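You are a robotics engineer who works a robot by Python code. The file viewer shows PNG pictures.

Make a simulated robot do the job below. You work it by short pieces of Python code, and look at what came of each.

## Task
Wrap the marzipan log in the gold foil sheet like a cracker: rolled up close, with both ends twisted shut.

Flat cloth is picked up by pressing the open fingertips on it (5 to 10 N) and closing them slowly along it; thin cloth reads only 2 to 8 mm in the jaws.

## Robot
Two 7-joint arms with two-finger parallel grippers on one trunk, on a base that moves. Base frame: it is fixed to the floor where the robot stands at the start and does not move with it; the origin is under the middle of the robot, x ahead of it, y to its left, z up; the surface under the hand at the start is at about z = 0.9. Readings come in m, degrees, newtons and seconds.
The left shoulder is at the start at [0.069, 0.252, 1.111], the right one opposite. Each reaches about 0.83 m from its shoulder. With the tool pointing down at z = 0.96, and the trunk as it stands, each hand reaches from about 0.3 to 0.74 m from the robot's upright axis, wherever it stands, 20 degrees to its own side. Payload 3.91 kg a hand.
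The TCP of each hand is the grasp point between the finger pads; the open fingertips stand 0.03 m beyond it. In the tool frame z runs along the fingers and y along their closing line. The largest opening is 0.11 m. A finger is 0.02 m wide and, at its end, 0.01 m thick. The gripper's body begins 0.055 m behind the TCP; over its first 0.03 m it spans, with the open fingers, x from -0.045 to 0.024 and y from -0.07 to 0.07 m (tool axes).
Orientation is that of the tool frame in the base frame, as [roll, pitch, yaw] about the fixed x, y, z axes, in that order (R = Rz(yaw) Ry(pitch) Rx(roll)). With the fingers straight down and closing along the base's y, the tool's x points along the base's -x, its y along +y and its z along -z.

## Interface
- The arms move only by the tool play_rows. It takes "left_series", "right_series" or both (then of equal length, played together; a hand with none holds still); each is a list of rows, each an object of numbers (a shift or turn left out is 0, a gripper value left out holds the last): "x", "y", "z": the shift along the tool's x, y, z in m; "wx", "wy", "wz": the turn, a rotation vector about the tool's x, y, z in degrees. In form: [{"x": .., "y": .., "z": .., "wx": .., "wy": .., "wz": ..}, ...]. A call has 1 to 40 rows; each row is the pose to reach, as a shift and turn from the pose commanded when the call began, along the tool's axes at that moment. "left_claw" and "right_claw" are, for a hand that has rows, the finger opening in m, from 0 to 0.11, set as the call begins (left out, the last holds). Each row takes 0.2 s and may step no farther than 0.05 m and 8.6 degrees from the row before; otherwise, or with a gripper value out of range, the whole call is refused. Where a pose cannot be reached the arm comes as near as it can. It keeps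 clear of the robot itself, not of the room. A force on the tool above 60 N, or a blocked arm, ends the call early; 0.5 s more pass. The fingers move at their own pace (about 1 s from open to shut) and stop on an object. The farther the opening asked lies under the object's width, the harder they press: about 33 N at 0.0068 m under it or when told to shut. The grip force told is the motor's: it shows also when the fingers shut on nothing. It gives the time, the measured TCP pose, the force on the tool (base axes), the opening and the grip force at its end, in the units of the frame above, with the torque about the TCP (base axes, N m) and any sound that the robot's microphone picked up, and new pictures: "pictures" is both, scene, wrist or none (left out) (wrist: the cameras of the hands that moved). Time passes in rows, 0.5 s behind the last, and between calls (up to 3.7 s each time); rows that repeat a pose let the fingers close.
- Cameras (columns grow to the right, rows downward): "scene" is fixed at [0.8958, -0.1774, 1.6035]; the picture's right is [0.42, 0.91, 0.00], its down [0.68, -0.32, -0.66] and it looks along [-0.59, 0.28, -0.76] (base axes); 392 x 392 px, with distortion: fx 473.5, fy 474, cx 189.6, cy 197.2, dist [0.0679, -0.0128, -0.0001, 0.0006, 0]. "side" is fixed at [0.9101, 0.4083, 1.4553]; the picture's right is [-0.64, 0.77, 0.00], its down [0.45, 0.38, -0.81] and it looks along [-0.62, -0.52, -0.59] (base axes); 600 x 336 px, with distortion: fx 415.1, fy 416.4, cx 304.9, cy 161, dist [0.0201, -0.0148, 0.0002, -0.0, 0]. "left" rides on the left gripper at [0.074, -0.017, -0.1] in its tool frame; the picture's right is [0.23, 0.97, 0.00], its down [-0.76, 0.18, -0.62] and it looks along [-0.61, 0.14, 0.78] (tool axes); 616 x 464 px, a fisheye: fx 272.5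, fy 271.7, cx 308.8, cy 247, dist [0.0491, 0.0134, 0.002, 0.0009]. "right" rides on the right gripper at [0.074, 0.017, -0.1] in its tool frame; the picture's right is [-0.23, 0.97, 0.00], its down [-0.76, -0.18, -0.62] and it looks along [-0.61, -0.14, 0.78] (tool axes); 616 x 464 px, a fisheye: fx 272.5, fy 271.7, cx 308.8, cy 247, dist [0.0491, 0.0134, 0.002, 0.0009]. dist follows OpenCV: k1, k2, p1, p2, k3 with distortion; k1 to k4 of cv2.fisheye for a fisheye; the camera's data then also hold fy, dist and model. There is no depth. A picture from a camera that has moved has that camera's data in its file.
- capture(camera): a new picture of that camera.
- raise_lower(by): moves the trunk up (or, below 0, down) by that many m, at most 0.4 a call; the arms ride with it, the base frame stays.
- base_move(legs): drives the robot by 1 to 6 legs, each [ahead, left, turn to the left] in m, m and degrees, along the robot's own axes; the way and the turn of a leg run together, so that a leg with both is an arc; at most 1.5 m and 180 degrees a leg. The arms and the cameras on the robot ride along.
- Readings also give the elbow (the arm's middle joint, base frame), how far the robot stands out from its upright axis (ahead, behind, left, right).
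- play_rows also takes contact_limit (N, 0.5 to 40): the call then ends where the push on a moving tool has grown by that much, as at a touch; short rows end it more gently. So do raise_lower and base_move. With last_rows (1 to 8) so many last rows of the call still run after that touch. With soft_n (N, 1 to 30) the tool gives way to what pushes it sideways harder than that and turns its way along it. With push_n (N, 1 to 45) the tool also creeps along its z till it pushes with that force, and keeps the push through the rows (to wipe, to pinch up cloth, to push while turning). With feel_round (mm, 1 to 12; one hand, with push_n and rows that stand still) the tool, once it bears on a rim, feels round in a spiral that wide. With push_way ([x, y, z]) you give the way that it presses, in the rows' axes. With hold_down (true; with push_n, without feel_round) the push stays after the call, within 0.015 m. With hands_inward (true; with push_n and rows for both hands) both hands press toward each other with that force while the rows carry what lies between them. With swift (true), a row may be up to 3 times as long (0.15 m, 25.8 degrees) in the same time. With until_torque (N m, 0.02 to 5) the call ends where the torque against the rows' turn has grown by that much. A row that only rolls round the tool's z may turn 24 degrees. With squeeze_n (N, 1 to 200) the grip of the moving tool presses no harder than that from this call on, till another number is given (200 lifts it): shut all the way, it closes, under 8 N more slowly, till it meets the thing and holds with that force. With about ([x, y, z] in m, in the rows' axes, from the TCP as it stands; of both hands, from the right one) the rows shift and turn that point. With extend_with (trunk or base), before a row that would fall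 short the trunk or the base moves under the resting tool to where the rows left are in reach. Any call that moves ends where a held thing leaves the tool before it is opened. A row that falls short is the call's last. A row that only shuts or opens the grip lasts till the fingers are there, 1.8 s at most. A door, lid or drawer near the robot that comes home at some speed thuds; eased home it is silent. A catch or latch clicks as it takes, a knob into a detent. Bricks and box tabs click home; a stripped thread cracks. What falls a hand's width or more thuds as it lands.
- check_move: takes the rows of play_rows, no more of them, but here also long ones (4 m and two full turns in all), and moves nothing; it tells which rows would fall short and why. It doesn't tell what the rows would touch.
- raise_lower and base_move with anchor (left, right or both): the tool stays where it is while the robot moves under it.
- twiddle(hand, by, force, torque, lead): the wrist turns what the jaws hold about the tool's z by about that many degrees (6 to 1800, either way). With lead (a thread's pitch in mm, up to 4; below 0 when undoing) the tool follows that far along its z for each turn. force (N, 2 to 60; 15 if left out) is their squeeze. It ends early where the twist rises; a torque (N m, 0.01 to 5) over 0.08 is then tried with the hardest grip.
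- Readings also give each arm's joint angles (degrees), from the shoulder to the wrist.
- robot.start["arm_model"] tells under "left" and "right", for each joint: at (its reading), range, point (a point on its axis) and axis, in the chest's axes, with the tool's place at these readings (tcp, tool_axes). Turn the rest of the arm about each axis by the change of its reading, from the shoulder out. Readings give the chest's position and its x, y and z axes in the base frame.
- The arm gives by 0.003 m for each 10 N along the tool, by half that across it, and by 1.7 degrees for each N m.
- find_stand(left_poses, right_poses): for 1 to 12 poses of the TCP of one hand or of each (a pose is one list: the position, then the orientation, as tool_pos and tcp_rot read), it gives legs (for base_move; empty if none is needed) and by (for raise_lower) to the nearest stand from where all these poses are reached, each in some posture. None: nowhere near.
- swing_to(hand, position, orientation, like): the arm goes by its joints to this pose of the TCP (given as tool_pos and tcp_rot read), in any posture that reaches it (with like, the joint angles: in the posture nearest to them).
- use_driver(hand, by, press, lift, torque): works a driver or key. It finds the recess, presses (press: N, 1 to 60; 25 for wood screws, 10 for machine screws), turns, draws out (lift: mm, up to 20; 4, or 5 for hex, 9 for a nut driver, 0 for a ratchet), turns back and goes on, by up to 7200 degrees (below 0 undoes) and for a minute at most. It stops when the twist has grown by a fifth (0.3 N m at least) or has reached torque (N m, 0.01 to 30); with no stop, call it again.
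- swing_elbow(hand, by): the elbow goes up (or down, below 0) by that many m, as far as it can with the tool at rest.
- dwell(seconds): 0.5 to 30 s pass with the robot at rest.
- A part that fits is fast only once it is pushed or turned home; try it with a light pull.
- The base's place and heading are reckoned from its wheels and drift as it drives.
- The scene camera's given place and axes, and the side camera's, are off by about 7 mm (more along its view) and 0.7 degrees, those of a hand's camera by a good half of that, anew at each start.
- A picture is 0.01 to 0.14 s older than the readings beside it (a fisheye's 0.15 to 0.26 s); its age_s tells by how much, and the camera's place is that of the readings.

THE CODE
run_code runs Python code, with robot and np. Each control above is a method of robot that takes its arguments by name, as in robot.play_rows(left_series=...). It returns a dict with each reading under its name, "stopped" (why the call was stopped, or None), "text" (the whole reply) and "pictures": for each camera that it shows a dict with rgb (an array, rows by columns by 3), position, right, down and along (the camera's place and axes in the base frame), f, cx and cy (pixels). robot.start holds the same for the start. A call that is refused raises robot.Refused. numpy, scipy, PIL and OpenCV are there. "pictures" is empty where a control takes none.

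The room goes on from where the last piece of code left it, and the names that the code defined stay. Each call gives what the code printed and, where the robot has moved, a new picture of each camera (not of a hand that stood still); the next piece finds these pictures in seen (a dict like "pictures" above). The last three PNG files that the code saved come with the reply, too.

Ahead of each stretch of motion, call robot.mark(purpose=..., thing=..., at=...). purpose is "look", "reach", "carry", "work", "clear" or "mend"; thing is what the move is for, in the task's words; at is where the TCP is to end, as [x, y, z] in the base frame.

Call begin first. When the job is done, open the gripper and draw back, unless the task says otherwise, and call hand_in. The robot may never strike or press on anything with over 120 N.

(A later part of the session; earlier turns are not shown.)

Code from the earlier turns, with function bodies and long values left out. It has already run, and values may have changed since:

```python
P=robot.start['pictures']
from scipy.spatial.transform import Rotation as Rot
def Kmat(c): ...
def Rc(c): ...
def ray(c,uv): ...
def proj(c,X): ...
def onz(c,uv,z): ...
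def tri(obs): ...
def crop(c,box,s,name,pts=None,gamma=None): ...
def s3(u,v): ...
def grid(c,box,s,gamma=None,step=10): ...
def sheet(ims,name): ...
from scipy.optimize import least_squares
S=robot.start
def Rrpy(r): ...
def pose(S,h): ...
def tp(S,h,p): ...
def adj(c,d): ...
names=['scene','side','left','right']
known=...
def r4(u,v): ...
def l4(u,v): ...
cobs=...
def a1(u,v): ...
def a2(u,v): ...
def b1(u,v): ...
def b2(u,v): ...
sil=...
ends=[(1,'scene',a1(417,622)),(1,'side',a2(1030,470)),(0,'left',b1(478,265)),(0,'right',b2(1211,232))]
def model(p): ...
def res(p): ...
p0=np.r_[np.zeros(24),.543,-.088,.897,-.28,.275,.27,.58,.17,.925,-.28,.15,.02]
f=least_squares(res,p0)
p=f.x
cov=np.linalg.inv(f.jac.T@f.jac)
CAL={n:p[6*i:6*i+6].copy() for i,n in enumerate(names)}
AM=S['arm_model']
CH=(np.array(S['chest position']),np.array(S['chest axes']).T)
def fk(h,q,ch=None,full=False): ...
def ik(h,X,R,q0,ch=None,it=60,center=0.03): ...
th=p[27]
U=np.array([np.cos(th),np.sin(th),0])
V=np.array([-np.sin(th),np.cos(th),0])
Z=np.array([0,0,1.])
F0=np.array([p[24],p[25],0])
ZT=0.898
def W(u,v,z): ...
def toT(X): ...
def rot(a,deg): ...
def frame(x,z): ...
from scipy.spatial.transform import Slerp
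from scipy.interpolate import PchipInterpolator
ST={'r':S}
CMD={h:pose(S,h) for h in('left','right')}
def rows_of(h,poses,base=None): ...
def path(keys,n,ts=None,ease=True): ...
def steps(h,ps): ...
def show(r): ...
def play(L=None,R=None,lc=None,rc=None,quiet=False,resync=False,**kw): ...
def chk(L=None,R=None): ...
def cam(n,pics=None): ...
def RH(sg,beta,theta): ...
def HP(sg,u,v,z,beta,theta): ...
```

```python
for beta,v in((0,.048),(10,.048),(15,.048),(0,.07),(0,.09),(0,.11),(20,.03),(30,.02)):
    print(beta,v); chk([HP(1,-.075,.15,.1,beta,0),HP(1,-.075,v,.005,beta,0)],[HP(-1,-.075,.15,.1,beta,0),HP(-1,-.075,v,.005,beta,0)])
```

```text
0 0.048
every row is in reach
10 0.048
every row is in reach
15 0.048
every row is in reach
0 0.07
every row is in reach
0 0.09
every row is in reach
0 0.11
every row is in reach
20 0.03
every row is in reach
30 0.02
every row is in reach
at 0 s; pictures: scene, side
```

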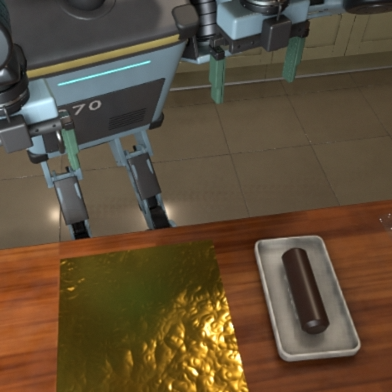

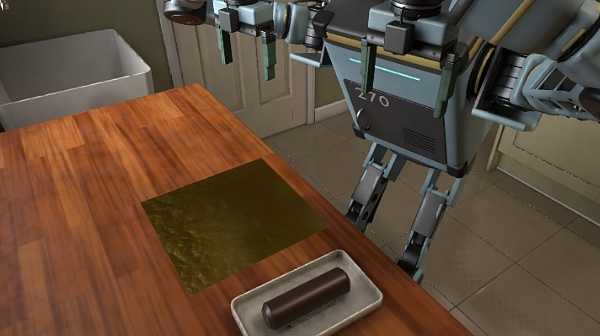

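```python
LC=p[30:33].copy(); LA=np.array([np.cos(p[33]),np.sin(p[33]),0])
Rg=frame(-LA,-Z)
robot.mark(purpose='reach',thing='marzipan log',at=[float(LC[0]),float(LC[1]),0.946])
ps=path([CMD['left'],(np.array([.57,LC[1],1.10]),Rg),(np.array([LC[0],LC[1],1.0]),Rg)],12,[0,.62,1]); print(steps('left',ps))
r=play(L=ps,lc=.07)
```

```text
(np.float64(0.033278217437960576), np.float64(3.4703635730471256))
t 2.9 stopped None
left tcp [0.6152 0.16   1.0021] tipT [-0.0021  0.2568  0.0741] rpy [179.7, 0.0, 160.6] F [-0.1, 0.2, 0.2] M [-0.01, 0.03, -0.02] gap 0.0703 0.0 q [130.8, 23.8, -96.4, 70.0, -79.6, 92.5, -153.6]
right tcp [ 0.3934 -0.1767  1.1533] tipT [-0.1216 -0.1284  0.2253] rpy [-180.0, 0.0, 179.9] F [0.0, 0.0, -0.2] M [0.0, 0.0, 0.02] gap 0.1098 0.0 q [135.4, 39.6, -66.5, 112.4, -63.1, 115.1, -98.3]
at 3 s; pictures: scene, left, side
```

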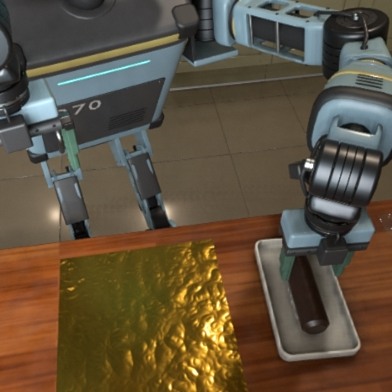

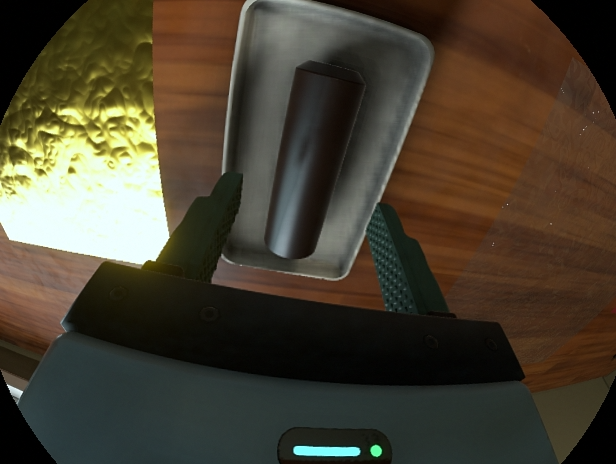

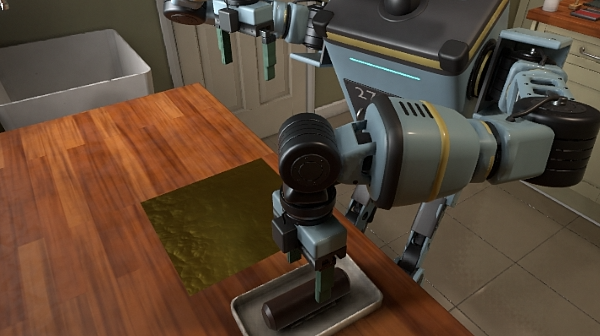

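```python
def cyl(c,a,L,r,n=24,rings=(-.5,.5)):
    b=np.cross(a,Z); b/=np.linalg.norm(b); e=np.cross(b,a)
    return np.array([c+a*L*s+r*(np.cos(t)*b+np.sin(t)*e) for s in rings for t in np.linspace(0,2*np.pi,n,endpoint=False)])
def fing(h,r=None):
    r=r or ST['r']; g=r[h+'_finger_gap']/2
    return np.array([tp(r,h,(x,s*y,.03)) for s in(1,-1) for x in(-.01,.01) for y in(g,g+.01)])
PIC1=dict(seen); R1=r
crop(cam('left'),(200,20,440,300),4,'a.png',np.vstack([cyl(LC,LA,.127,.0206),cyl(LC,LA,.137,.015),fing('left')]),.6)
crop(cam('scene'),(250,130,392,370),4,'b.png',fing('left'),.7)
crop(cam('side'),(230,180,400,336),5,'c.png',fing('left'),.7)
```

```text
at 3 s; pictures: a.png, b.png, c.png
```

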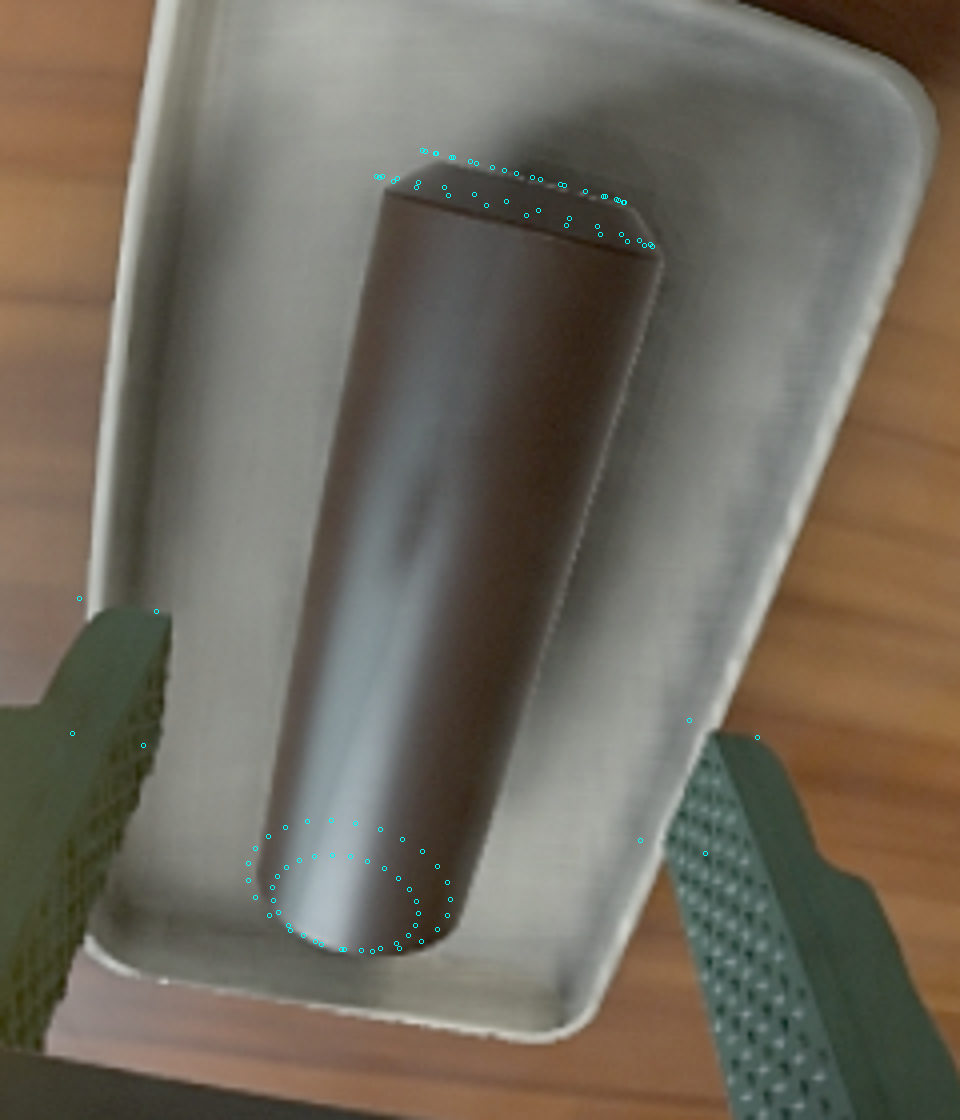

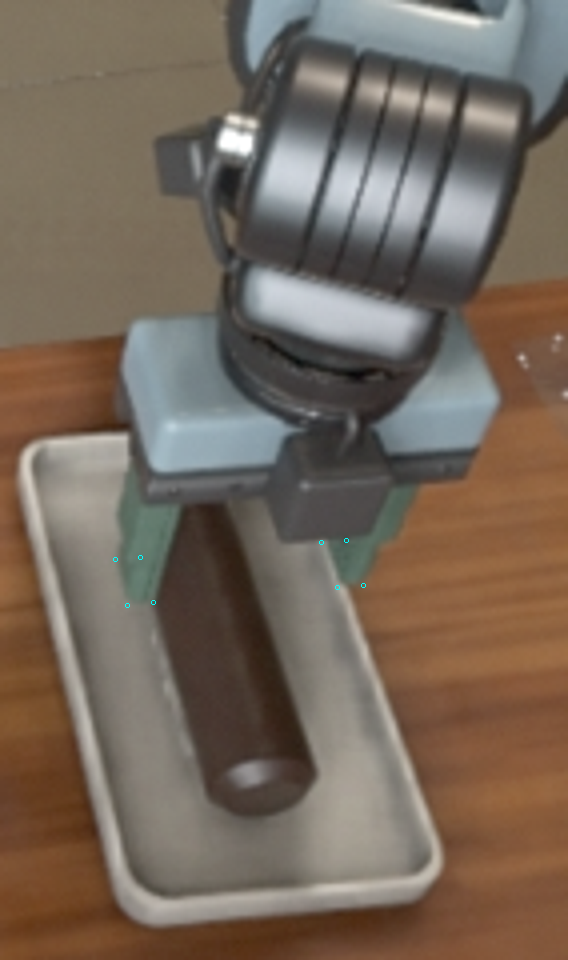

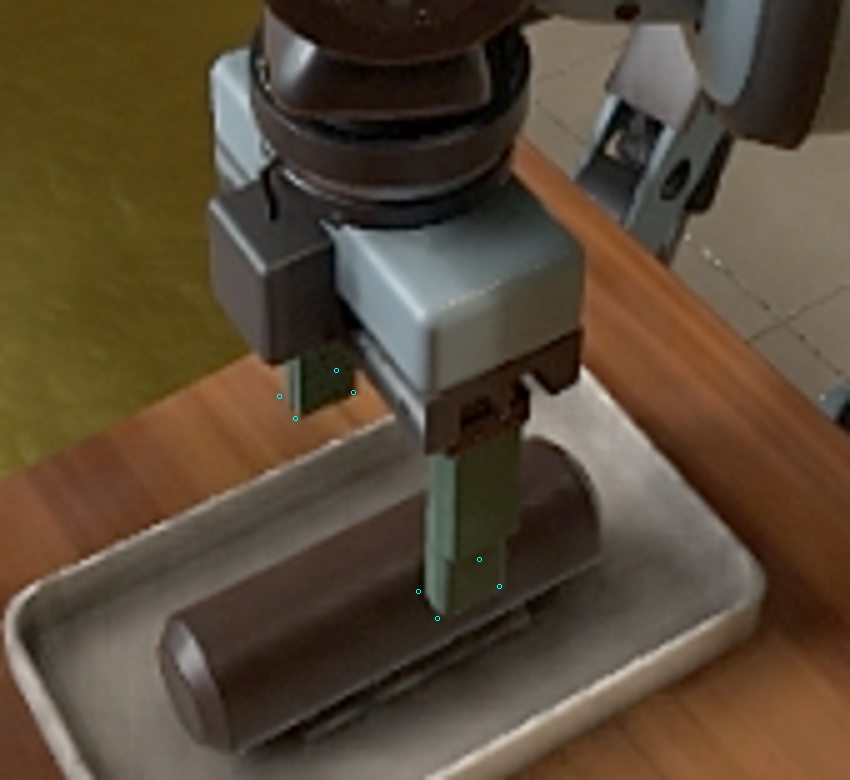

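```python
G=np.array([LC[0]+.0005,LC[1]+.0003,0.947])
r=play(L=path([CMD['left'],(G,Rg)],6))
r=play(L=[(G,Rg)],lc=0.0,squeeze_n=7)
print(r['text'])
print(proj(cam('scene'),r['left_tool_pos']+pose(r,'left')[1]@np.array([.074,-.017,-.1])))
```

```text
t 4.4 stopped None
left tcp [0.6155 0.1591 0.9469] tipT [-0.0015  0.2561  0.0189] rpy [179.7, 0.0, 160.6] F [-0.4, 0.2, -0.1] M [-0.02, -0.01, -0.01] gap 0.0703 0.2 q [125.9, 24.4, -97.7, 71.8, -82.7, 87.6, -152.6]
right tcp [ 0.3934 -0.1767  1.1532] tipT [-0.1216 -0.1284  0.2252] rpy [-180.0, 0.0, 179.9] F [-0.6, 0.1, 0.3] M [-0.02, 0.05, -0.01] gap 0.1098 0.1 q [135.3, 39.6, -66.5, 112.4, -63.1, 115.1, -98.3]
t 6.5 stopped None
left tcp [0.6154 0.1592 0.9468] tipT [-0.0017  0.256   0.0188] rpy [179.9, 0.0, 160.6] F [-0.5, -0.5, 1.1] M [-0.02, 0.0, 0.01] gap 0.0418 4.7 q [125.8, 24.5, -97.6, 71.7, -82.5, 87.5, -152.8]
right tcp [ 0.3933 -0.1767  1.1533] tipT [-0.1217 -0.1284  0.2253] rpy [-180.0, 0.0, 179.9] F [-0.6, 0.0, 0.9] M [0.01, -0.01, -0.01] gap 0.1098 0.0 q [135.3, 39.6, -66.5, 112.4, -63.1, 115.1, -98.3]
time_s: 6.5
left_tool_pos: [0.6154, 0.1592, 0.9468]
left_tcp_rot: [179.9, 0.0, 160.6]
left_contact_force: [-0.5, -0.5, 1.1]
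left_mean force: [-0.13, 0.15, -0.12]
left_moment: [-0.02, 0.0, 0.01]
left_finger_gap: 0.0418
left_gripper_force: 4.7
left_joint angles: [125.8, 24.5, -97.6, 71.7, -82.5, 87.5, -152.8]
left_elbow: [0.3825, 0.3599, 1.1474]
right_tool_pos: [0.3933, -0.1767, 1.1533]
right_tcp_rot: [-180.0, 0.0, 179.9]
right_contact_force: [-0.6, 0.0, 0.9]
right_mean force: [-0.02, -0.08, 0.04]
right_moment: [0.01, -0.01, -0.01]
right_finger_gap: 0.1098
right_gripper_force: 0.0
right_joint angles: [135.3, 39.6, -66.5, 112.4, -63.1, 115.1, -98.3]
right_elbow: [0.3289, -0.443, 1.2019]
left joints allow a turn about the tool's z of: [20.0, -330.0]
trunk travel left (down, up): [-0.375, 0.139]
robot x, y, heading: [-0.0004, -0.0009, 0.0]
stands out: [0.667, 0.299, 0.436, 0.516]
chest position: [0.0521, -0.0006, 1.1206]
chest axes: [[0.8755, 0.0, -0.4831], [0.0, 1.0, 0.0], [0.4831, 0.0, 0.8755]]
[[293.5469 205.2264]]
at 7 s; pictures: scene, left, side
```

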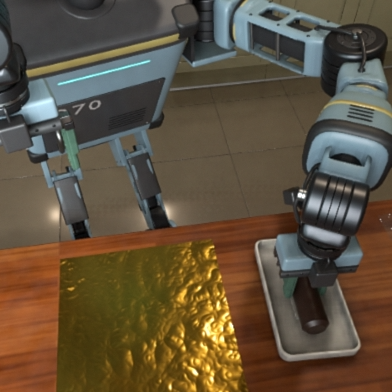

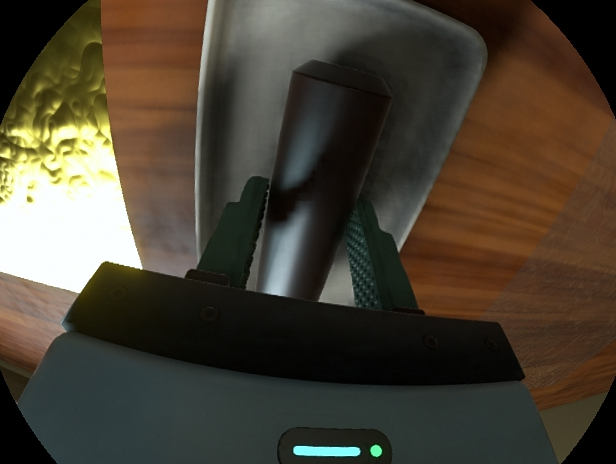

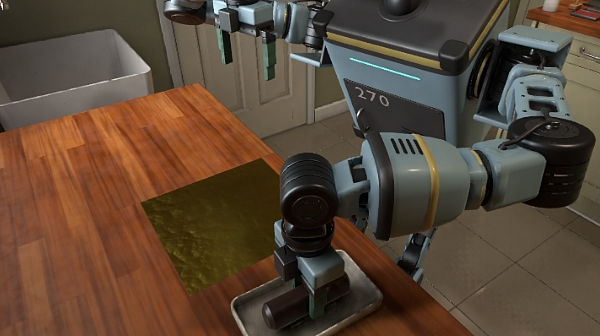

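```python
UL=-0.0435
Rp=RH(1,0,0); Xp=W(UL,0,0.052)
robot.mark(purpose='carry',thing='marzipan log',at=[float(x) for x in W(UL,0,.044)])
X0=CMD['left'][0]
def mid(Ra,Rb,s): return Slerp([0,1],Rot.from_matrix([Ra,Rb]))(s).as_matrix()
L=path([CMD['left'],(X0+[0,0,.003],Rg),(X0+[-.003,-.008,.045],Rg),((X0+Xp)/2+[0,0,.06],mid(Rg,Rp,.55)),(Xp+[0,0,.035],Rp),(Xp,Rp)],26,[0,.06,.25,.53,.8,1])
Rr=path([CMD['right'],HP(-1,-.075,.17,.09,30,0)],26)
print(steps('left',L),steps('right',Rr)); chk(L,Rr)
r=play(L,Rr,lc=0.0,squeeze_n=14)
```

```text
(np.float64(0.03195365685476771), np.float64(9.325357053642888)) (np.float64(0.008008041007827899), np.float64(5.543684582314183))
every row is in reach
Traceback (most recent call last):
  File "code11", line 10, in <module>
    r=play(L,Rr,lc=0.0,squeeze_n=14)
  File "code6", line 32, in play
    r=robot.play_rows(**a); ST['r']=r
Refused: row 10 steps farther than a row can; nothing moved
at 7 s; pictures: scene, side
```

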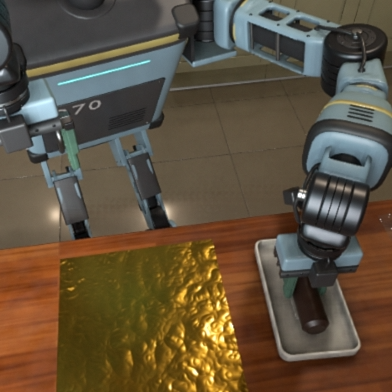

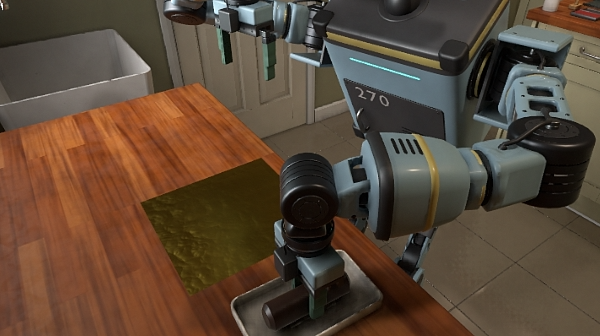

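```python
L=path([CMD['left'],(X0+[0,0,.003],Rg),(X0+[-.003,-.008,.045],Rg),((X0+Xp)/2+[0,0,.06],mid(Rg,Rp,.5)),(Xp+[0,0,.035],Rp),(Xp,Rp)],30,[0,.06,.23,.53,.83,1])
Rr=path([CMD['right'],HP(-1,-.075,.17,.09,30,0)],30)
print(steps('left',L),steps('right',Rr))
r=play(L,Rr,lc=0.0,squeeze_n=14)
```

```text
(np.float64(0.024709938511307383), np.float64(6.859915003408878)) (np.float64(0.006942812910424794), np.float64(4.806264709657613))
t 12.8 stopped None
left tcp [ 0.5023 -0.0743  0.9497] tipT [-0.0454  0.0003  0.0217] rpy [-179.9, 0.1, -106.4] F [-0.3, -0.5, -2.1] M [-0.01, 0.01, 0.0] gap 0.0407 12.1 q [131.9, -1.9, -102.4, 75.2, -74.2, 81.1, -32.0]
right tcp [ 0.423  -0.2453  1.0136] tipT [-0.0741 -0.171   0.0896] rpy [179.8, -30.1, 74.1] F [0.3, 0.3, 0.4] M [0.03, 0.01, 0.0] gap 0.1098 0.0 q [127.4, 73.4, -86.5, 126.0, -70.3, 69.6, -22.0]
at 13 s; pictures: scene, right, left, side
```

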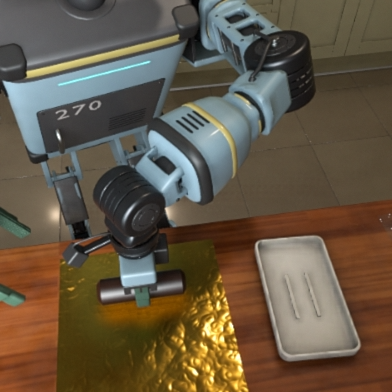

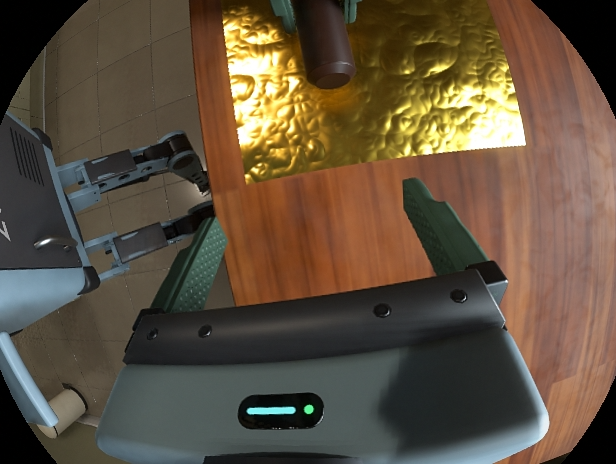

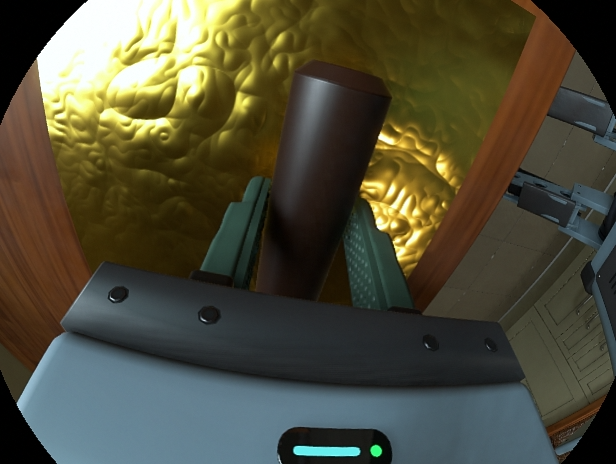

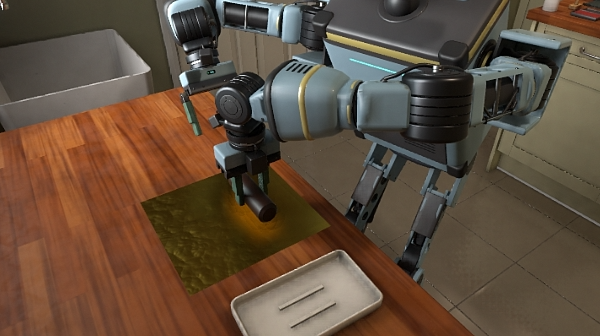

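```python
PIC2=dict(seen); R2=r
t,R=pose(r,'left'); lc=t+R[:,2]*.022
def edges():
    a,b=p[28]/2,p[29]/2
    s=np.linspace(-1,1,19)
    return np.array([W(-a,b*x,0) for x in s]+[W(a,b*x,0) for x in s]+[W(a*x,b,0) for x in s]+[W(a*x,-b,0) for x in s])
pts=np.vstack([edges(),cyl(lc,R[:,0],.127,.021),fing('left'),[cam('left')['position']]])
crop(cam('scene'),(0,170,250,392),5,'a.png',pts,.7)
crop(cam('right'),(180,0,560,220),4,'b.png',pts,.8)
crop(cam('left'),(0,0,616,330),2,'c.png',pts,.8)
```

```text
at 13 s; pictures: a.png, b.png, c.png
```

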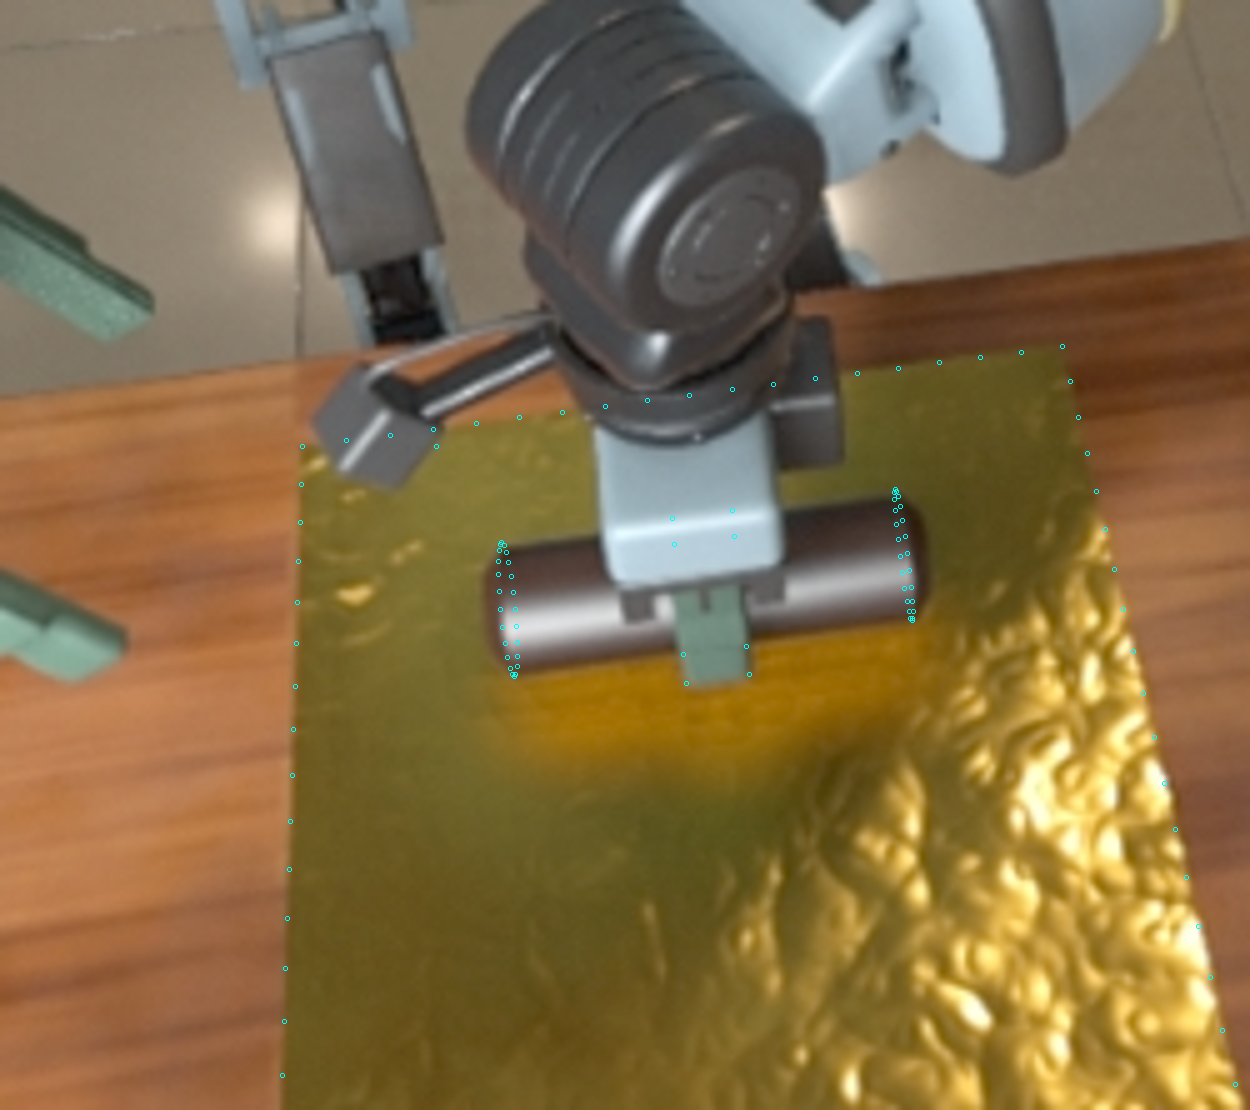

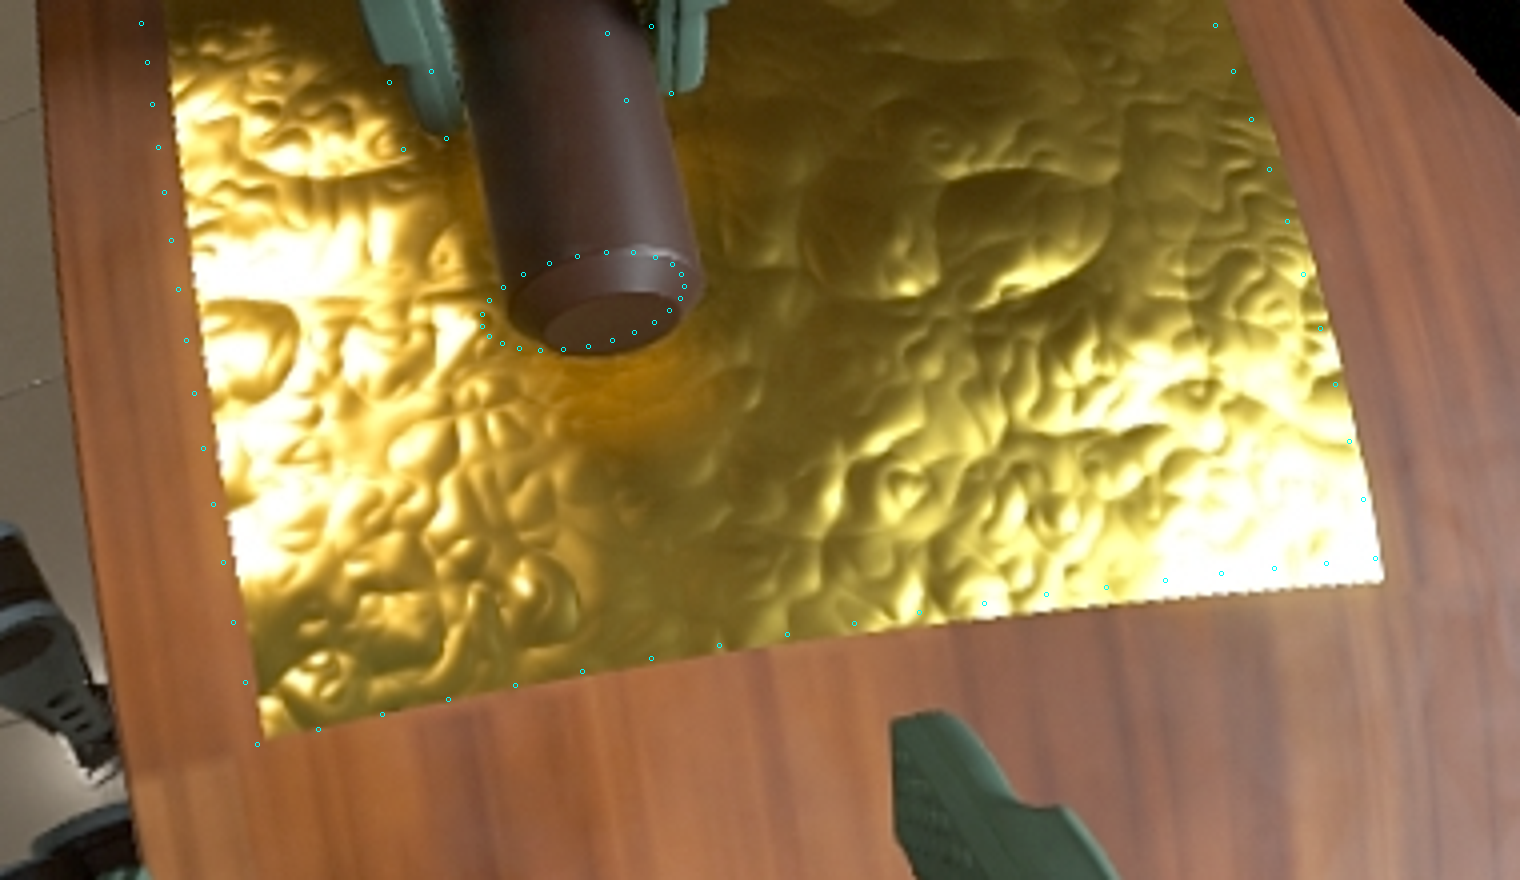

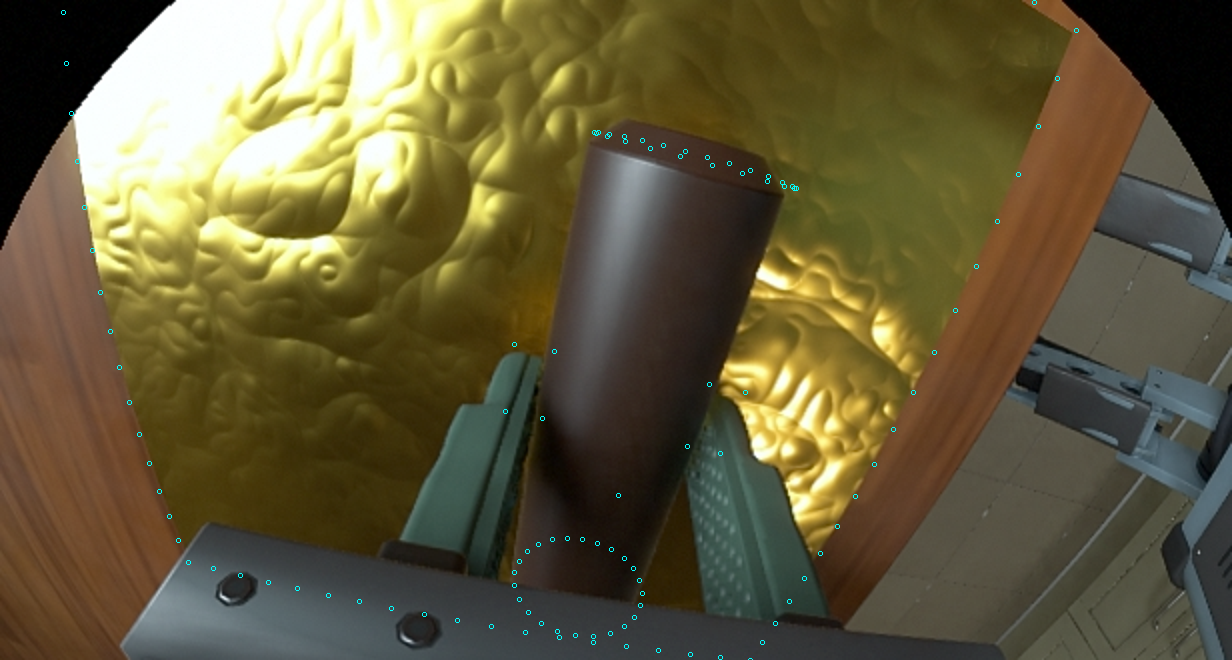

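```python
X,Rq=CMD['left']
r=play(L=[(X-[0,0,.0015*i],Rq) for i in range(1,11)],contact_limit=2.5)
print(r['text'][:400])
```

```text
t 14.7 stopped stopped in row 7 (left hand): the force on the tool changed by as much as was asked; the commanded pose now lies on the row's line, as far along as the tool got
left tcp [ 0.504  -0.0748  0.9432] tipT [-0.0436  0.0003  0.0152] rpy [-179.9, 0.1, -106.5] F [-0.1, -0.4, -1.3] M [-0.01, 0.02, -0.03] gap 0.0407 12.6 q [131.2, -2.1, -102.8, 75.1, -74.7, 80.6, -31.9]
right tcp [ 0.4229 -0.2451  1.0138] tipT [-0.0742 -0.1708  0.0899] rpy [179.7, -30.2, 74.2] F [0.4, -1.1, -0.3] M [0.0, -0.02, 0.01] gap 0.1098 0.1 q [127.5, 73.4, -86.5, 126.0, -70.3, 69.7, -22.1]
time_s: 14.7
left_tool_pos: [0.504, -0.0748, 0.9432]
left_tcp_rot: [-179.9, 0.1, -106.5]
left_contact_force: [-0.1, -0.4, -1.3]
left_moment: [-0.01, 0.02, -0.03]
left_finger_gap: 0.0407
left_gripper_force: 12.6
left_joint angles: [131.2, -2.1, -102.8, 75.1, -74.7, 80.6, -31.9]
left_elbow: [0.3958, 0.2059, 1.1724]
right_tool_pos: [0.4229, -0.2451, 1.0138]
right_tcp_rot: [179.7, -30.2, 74.2]
right_c
at 15 s; pictures: scene, left, side
```

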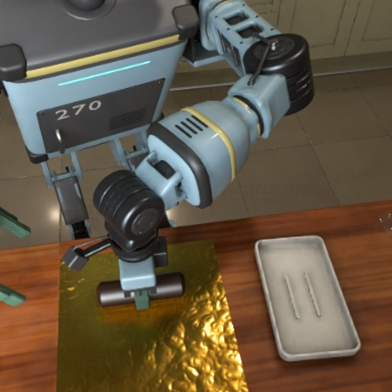

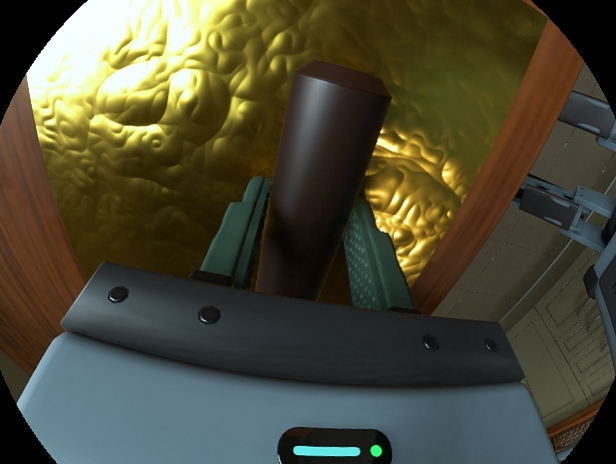

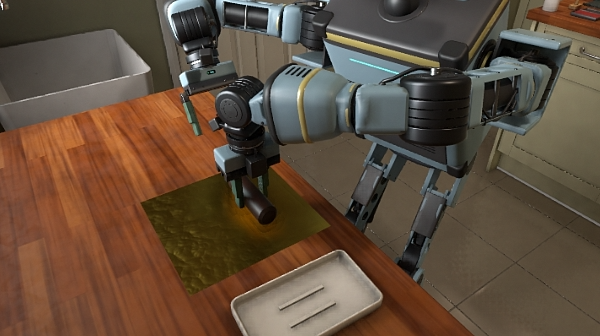

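```python
def hull(h,X,R,g=.11):
    sy=-1 if h=='left' else 1
    o=[(x,sy*.017+y,z) for x in(.07,.085,.102) for y in(-.016,0,.016) for z in(-.128,-.11,-.094)]
    o+=[(x,y,z) for x in(-.045,0,.026) for y in np.linspace(-.07,.07,7) for z in(-.055,-.08,-.105)]
    o+=[(.045*np.cos(a),.045*np.sin(a),z) for a in np.linspace(0,6.28,8) for z in(-.12,-.15,-.19,-.22)]
    o+=[(x,s*(g/2+y),z) for x in(-.01,.01) for s in(1,-1) for y in(0,.012) for z in(.03,0,-.03)]
    return X+np.array(o)@R.T
from scipy.spatial.distance import cdist
def gapLR(L,R): return np.array([cdist(hull('left',*a),hull('right',*b)).min() for a,b in zip(L,R)])
BETA=25; VG=.050; UC=-.0736
robot.mark(purpose='reach',thing='near edge of the foil sheet',at=[float(x) for x in HP(1,UC,VG,.0065,BETA,0)[0]])
c0=CMD['left']
L=path([c0,c0,HP(1,-.062,.047,.016,BETA-1,0),HP(1,UC,VG,.011,BETA,0)],18,[0,.14,.68,1])
Rr=path([CMD['right'],HP(-1,-.064,.13,.055,28,0),HP(-1,-.065,.07,.024,BETA,0),HP(-1,UC,VG,.011,BETA,0)],18,[0,.35,.72,1])
print(steps('left',L),steps('right',Rr),gapLR(L,Rr))
r=play(L,Rr,lc=.11,rc=.11)
```

```text
(np.float64(0.011737718212336688), np.float64(3.275659654573557)) (np.float64(0.015255392921238476), np.float64(0.5950394839283732)) [0.0738 0.0727 0.0699 0.0623 0.0531 0.0463 0.0442 0.0458 0.048  0.0466 0.043  0.0373 0.0324 0.0282 0.025  0.0226 0.0209 0.0199]
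t 18.7 stopped None
left tcp [ 0.4929 -0.0075  0.9349] tipT [-0.073   0.0493  0.0096] rpy [-179.9, -24.6, -105.9] F [-0.3, -0.3, -0.1] M [0.0, 0.02, -0.02] gap 0.1101 0.0 q [121.8, 22.1, -95.5, 93.7, -72.2, 65.5, -38.5]
right tcp [ 0.4571 -0.1281  0.9354] tipT [-0.0738 -0.0511  0.0103] rpy [179.6, -25.4, 74.3] F [0.2, -1.1, 0.0] M [0.01, -0.01, 0.01] gap 0.1098 0.1 q [119.4, 49.7, -92.5, 120.8, -89.2, 62.7, -3.6]
at 19 s; pictures: scene, right, left, side
```

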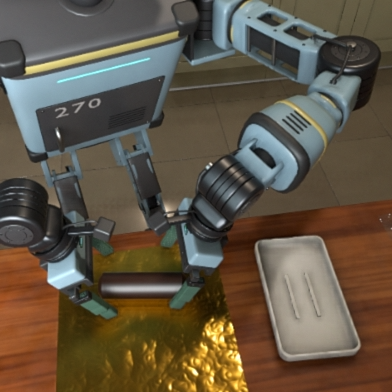

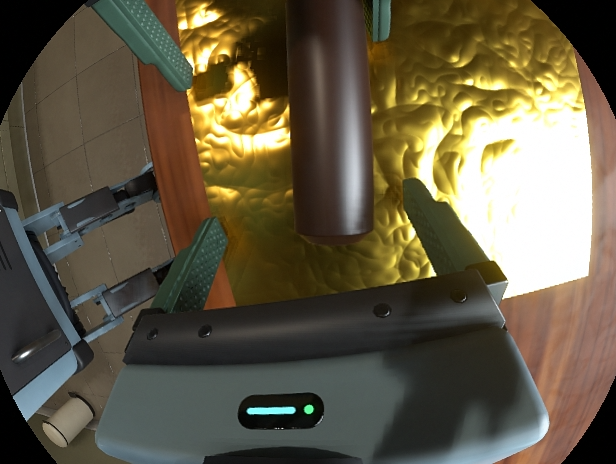

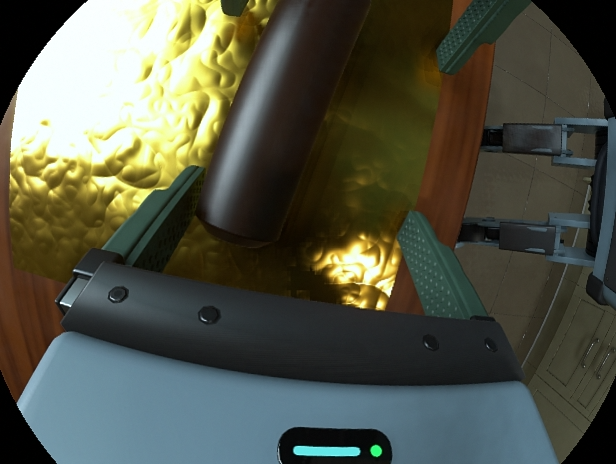

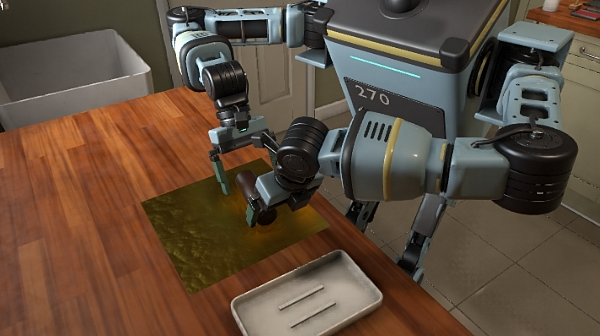

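```python
PIC3=dict(seen); R3=r
pts=np.vstack([edges(),cyl(W(-.0436,0,.023),V,.127,.021),fing('left'),fing('right')])
crop(cam('scene'),(40,200,250,350),6,'a.png',pts,.7)
crop(cam('right'),(120,0,480,310),3,'b.png',pts,.8)
crop(cam('left'),(140,0,520,320),3,'c.png',pts,.8)
for n,uvs in(('right',[(177,10),(182,50),(196,150),(207,200),(235,300)]),('left',[(451,10),(441,110),(428,160),(419,200),(392,300)])):
    print(n,[toT(onz(cam(n),uv,.9)) for uv in uvs])
```

```text
right [array([-0.1379,  0.1132,  0.002 ]), array([-0.1379,  0.078 ,  0.002 ]), array([-0.1397,  0.0043,  0.002 ]), array([-0.1396, -0.0297,  0.002 ]), array([-0.1386, -0.101 ,  0.002 ])]
left [array([-0.1386, -0.0987,  0.002 ]), array([-0.1423, -0.025 ,  0.002 ]), array([-0.1403,  0.0084,  0.002 ]), array([-0.1406,  0.0336,  0.002 ]), array([-0.1419,  0.1003,  0.002 ])]
at 19 s; pictures: a.png, b.png, c.png
```

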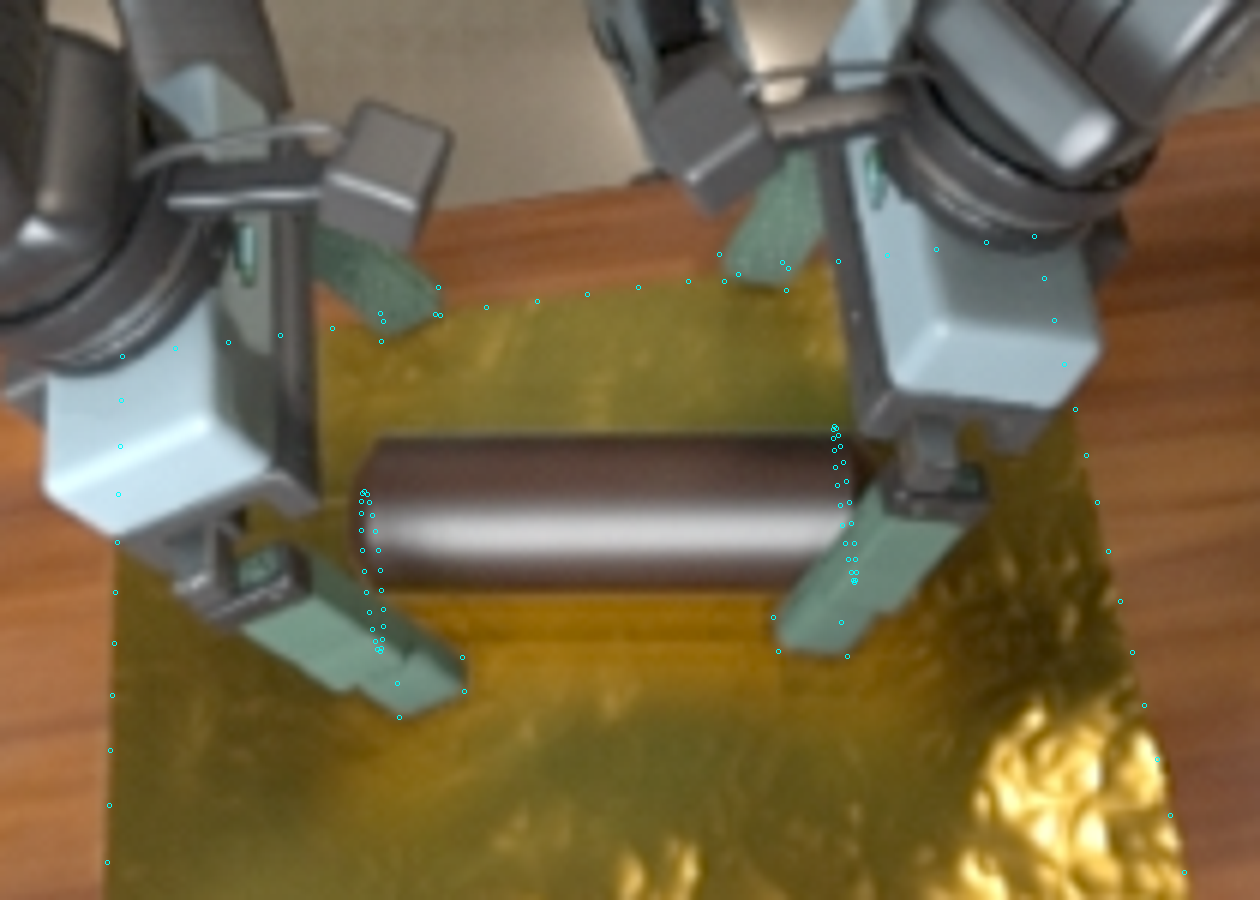

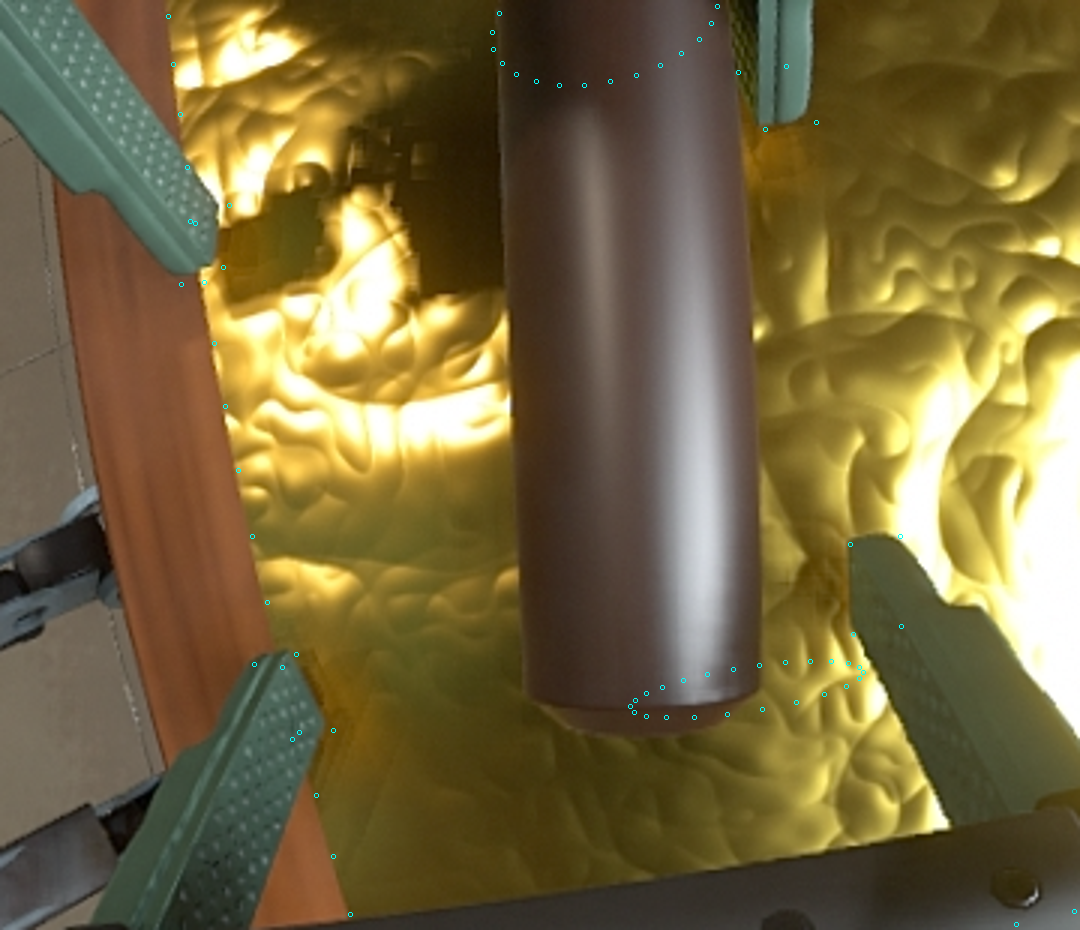

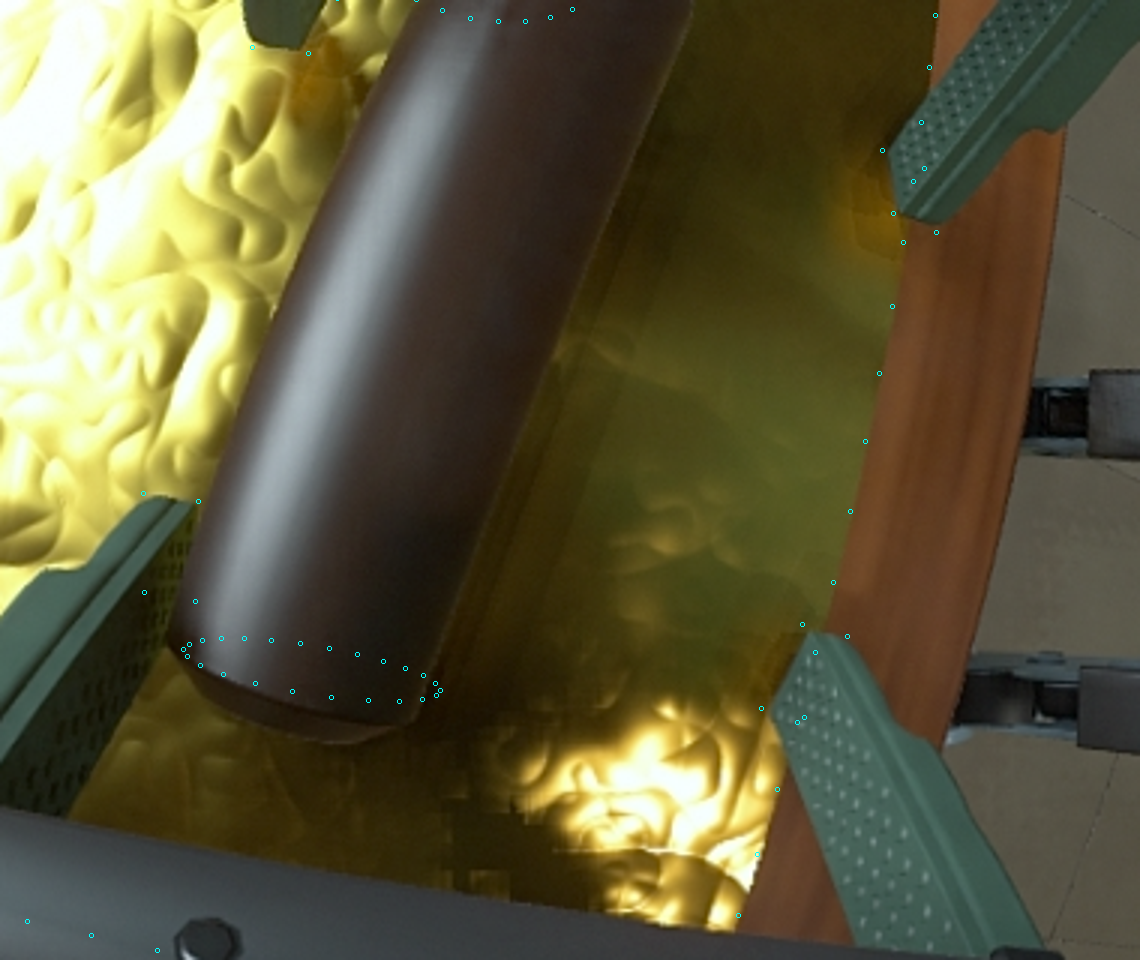

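```python
def fitlog(sil,x0=(-.05,0.),r0=.021,z0=.023):
    def rs(x):
        a=V*np.cos(x[1])+U*np.sin(x[1]); c=W(x[0],0,z0); o=[]
        for cm,uv in sil:
            d=ray(cm,uv); m=np.cross(d,a); m/=np.linalg.norm(m); o.append(abs((c-cm['position'])@m)-r0)
        return o
    f=least_squares(rs,x0); return f.x[0],np.degrees(f.x[1]),np.round(f.fun*1000,1)
sc,cr,cl=cam('scene'),cam('right'),cam('left')
A=lambda u,v:(40+u/6-.5,200+v/6-.5); B=lambda u,v:(120+u/3-.5,v/3-.5); C=lambda u,v:(140+u/3-.5,v/3-.5)
print(fitlog([(sc,A(400,435)),(sc,A(800,432)),(sc,A(450,594)),(sc,A(780,590))]))
print(fitlog([(cr,B(499,30)),(cr,B(524,690)),(cr,B(748,200)),(cr,B(760,680))]))
print(fitlog([(cl,C(408,5)),(cl,C(168,640)),(cl,C(690,20)),(cl,C(420,712))]))
c=robot.capture(camera='right'); print(c['text'][:200]); 
print(np.abs(c['pictures']['right']['rgb'].astype(int)-seen['right']['rgb']).mean())
crop(c['pictures']['right'],(120,0,480,310),3,'b.png',None,.8)
```

```text
(np.float64(-0.051222105350170334), np.float64(8.557028058362762), array([ 0.1, -0.1,  0.1, -0.1]))
(np.float64(-0.052108157071737986), np.float64(9.278832971393731), array([ 0.2,  0.1,  0.4, -0. ]))
(np.float64(-0.05050214024747322), np.float64(8.444211815479683), array([0.8, 0.2, 0.6, 0.3]))
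taken
2.4492379926108376
at 19 s; pictures: b.png
```

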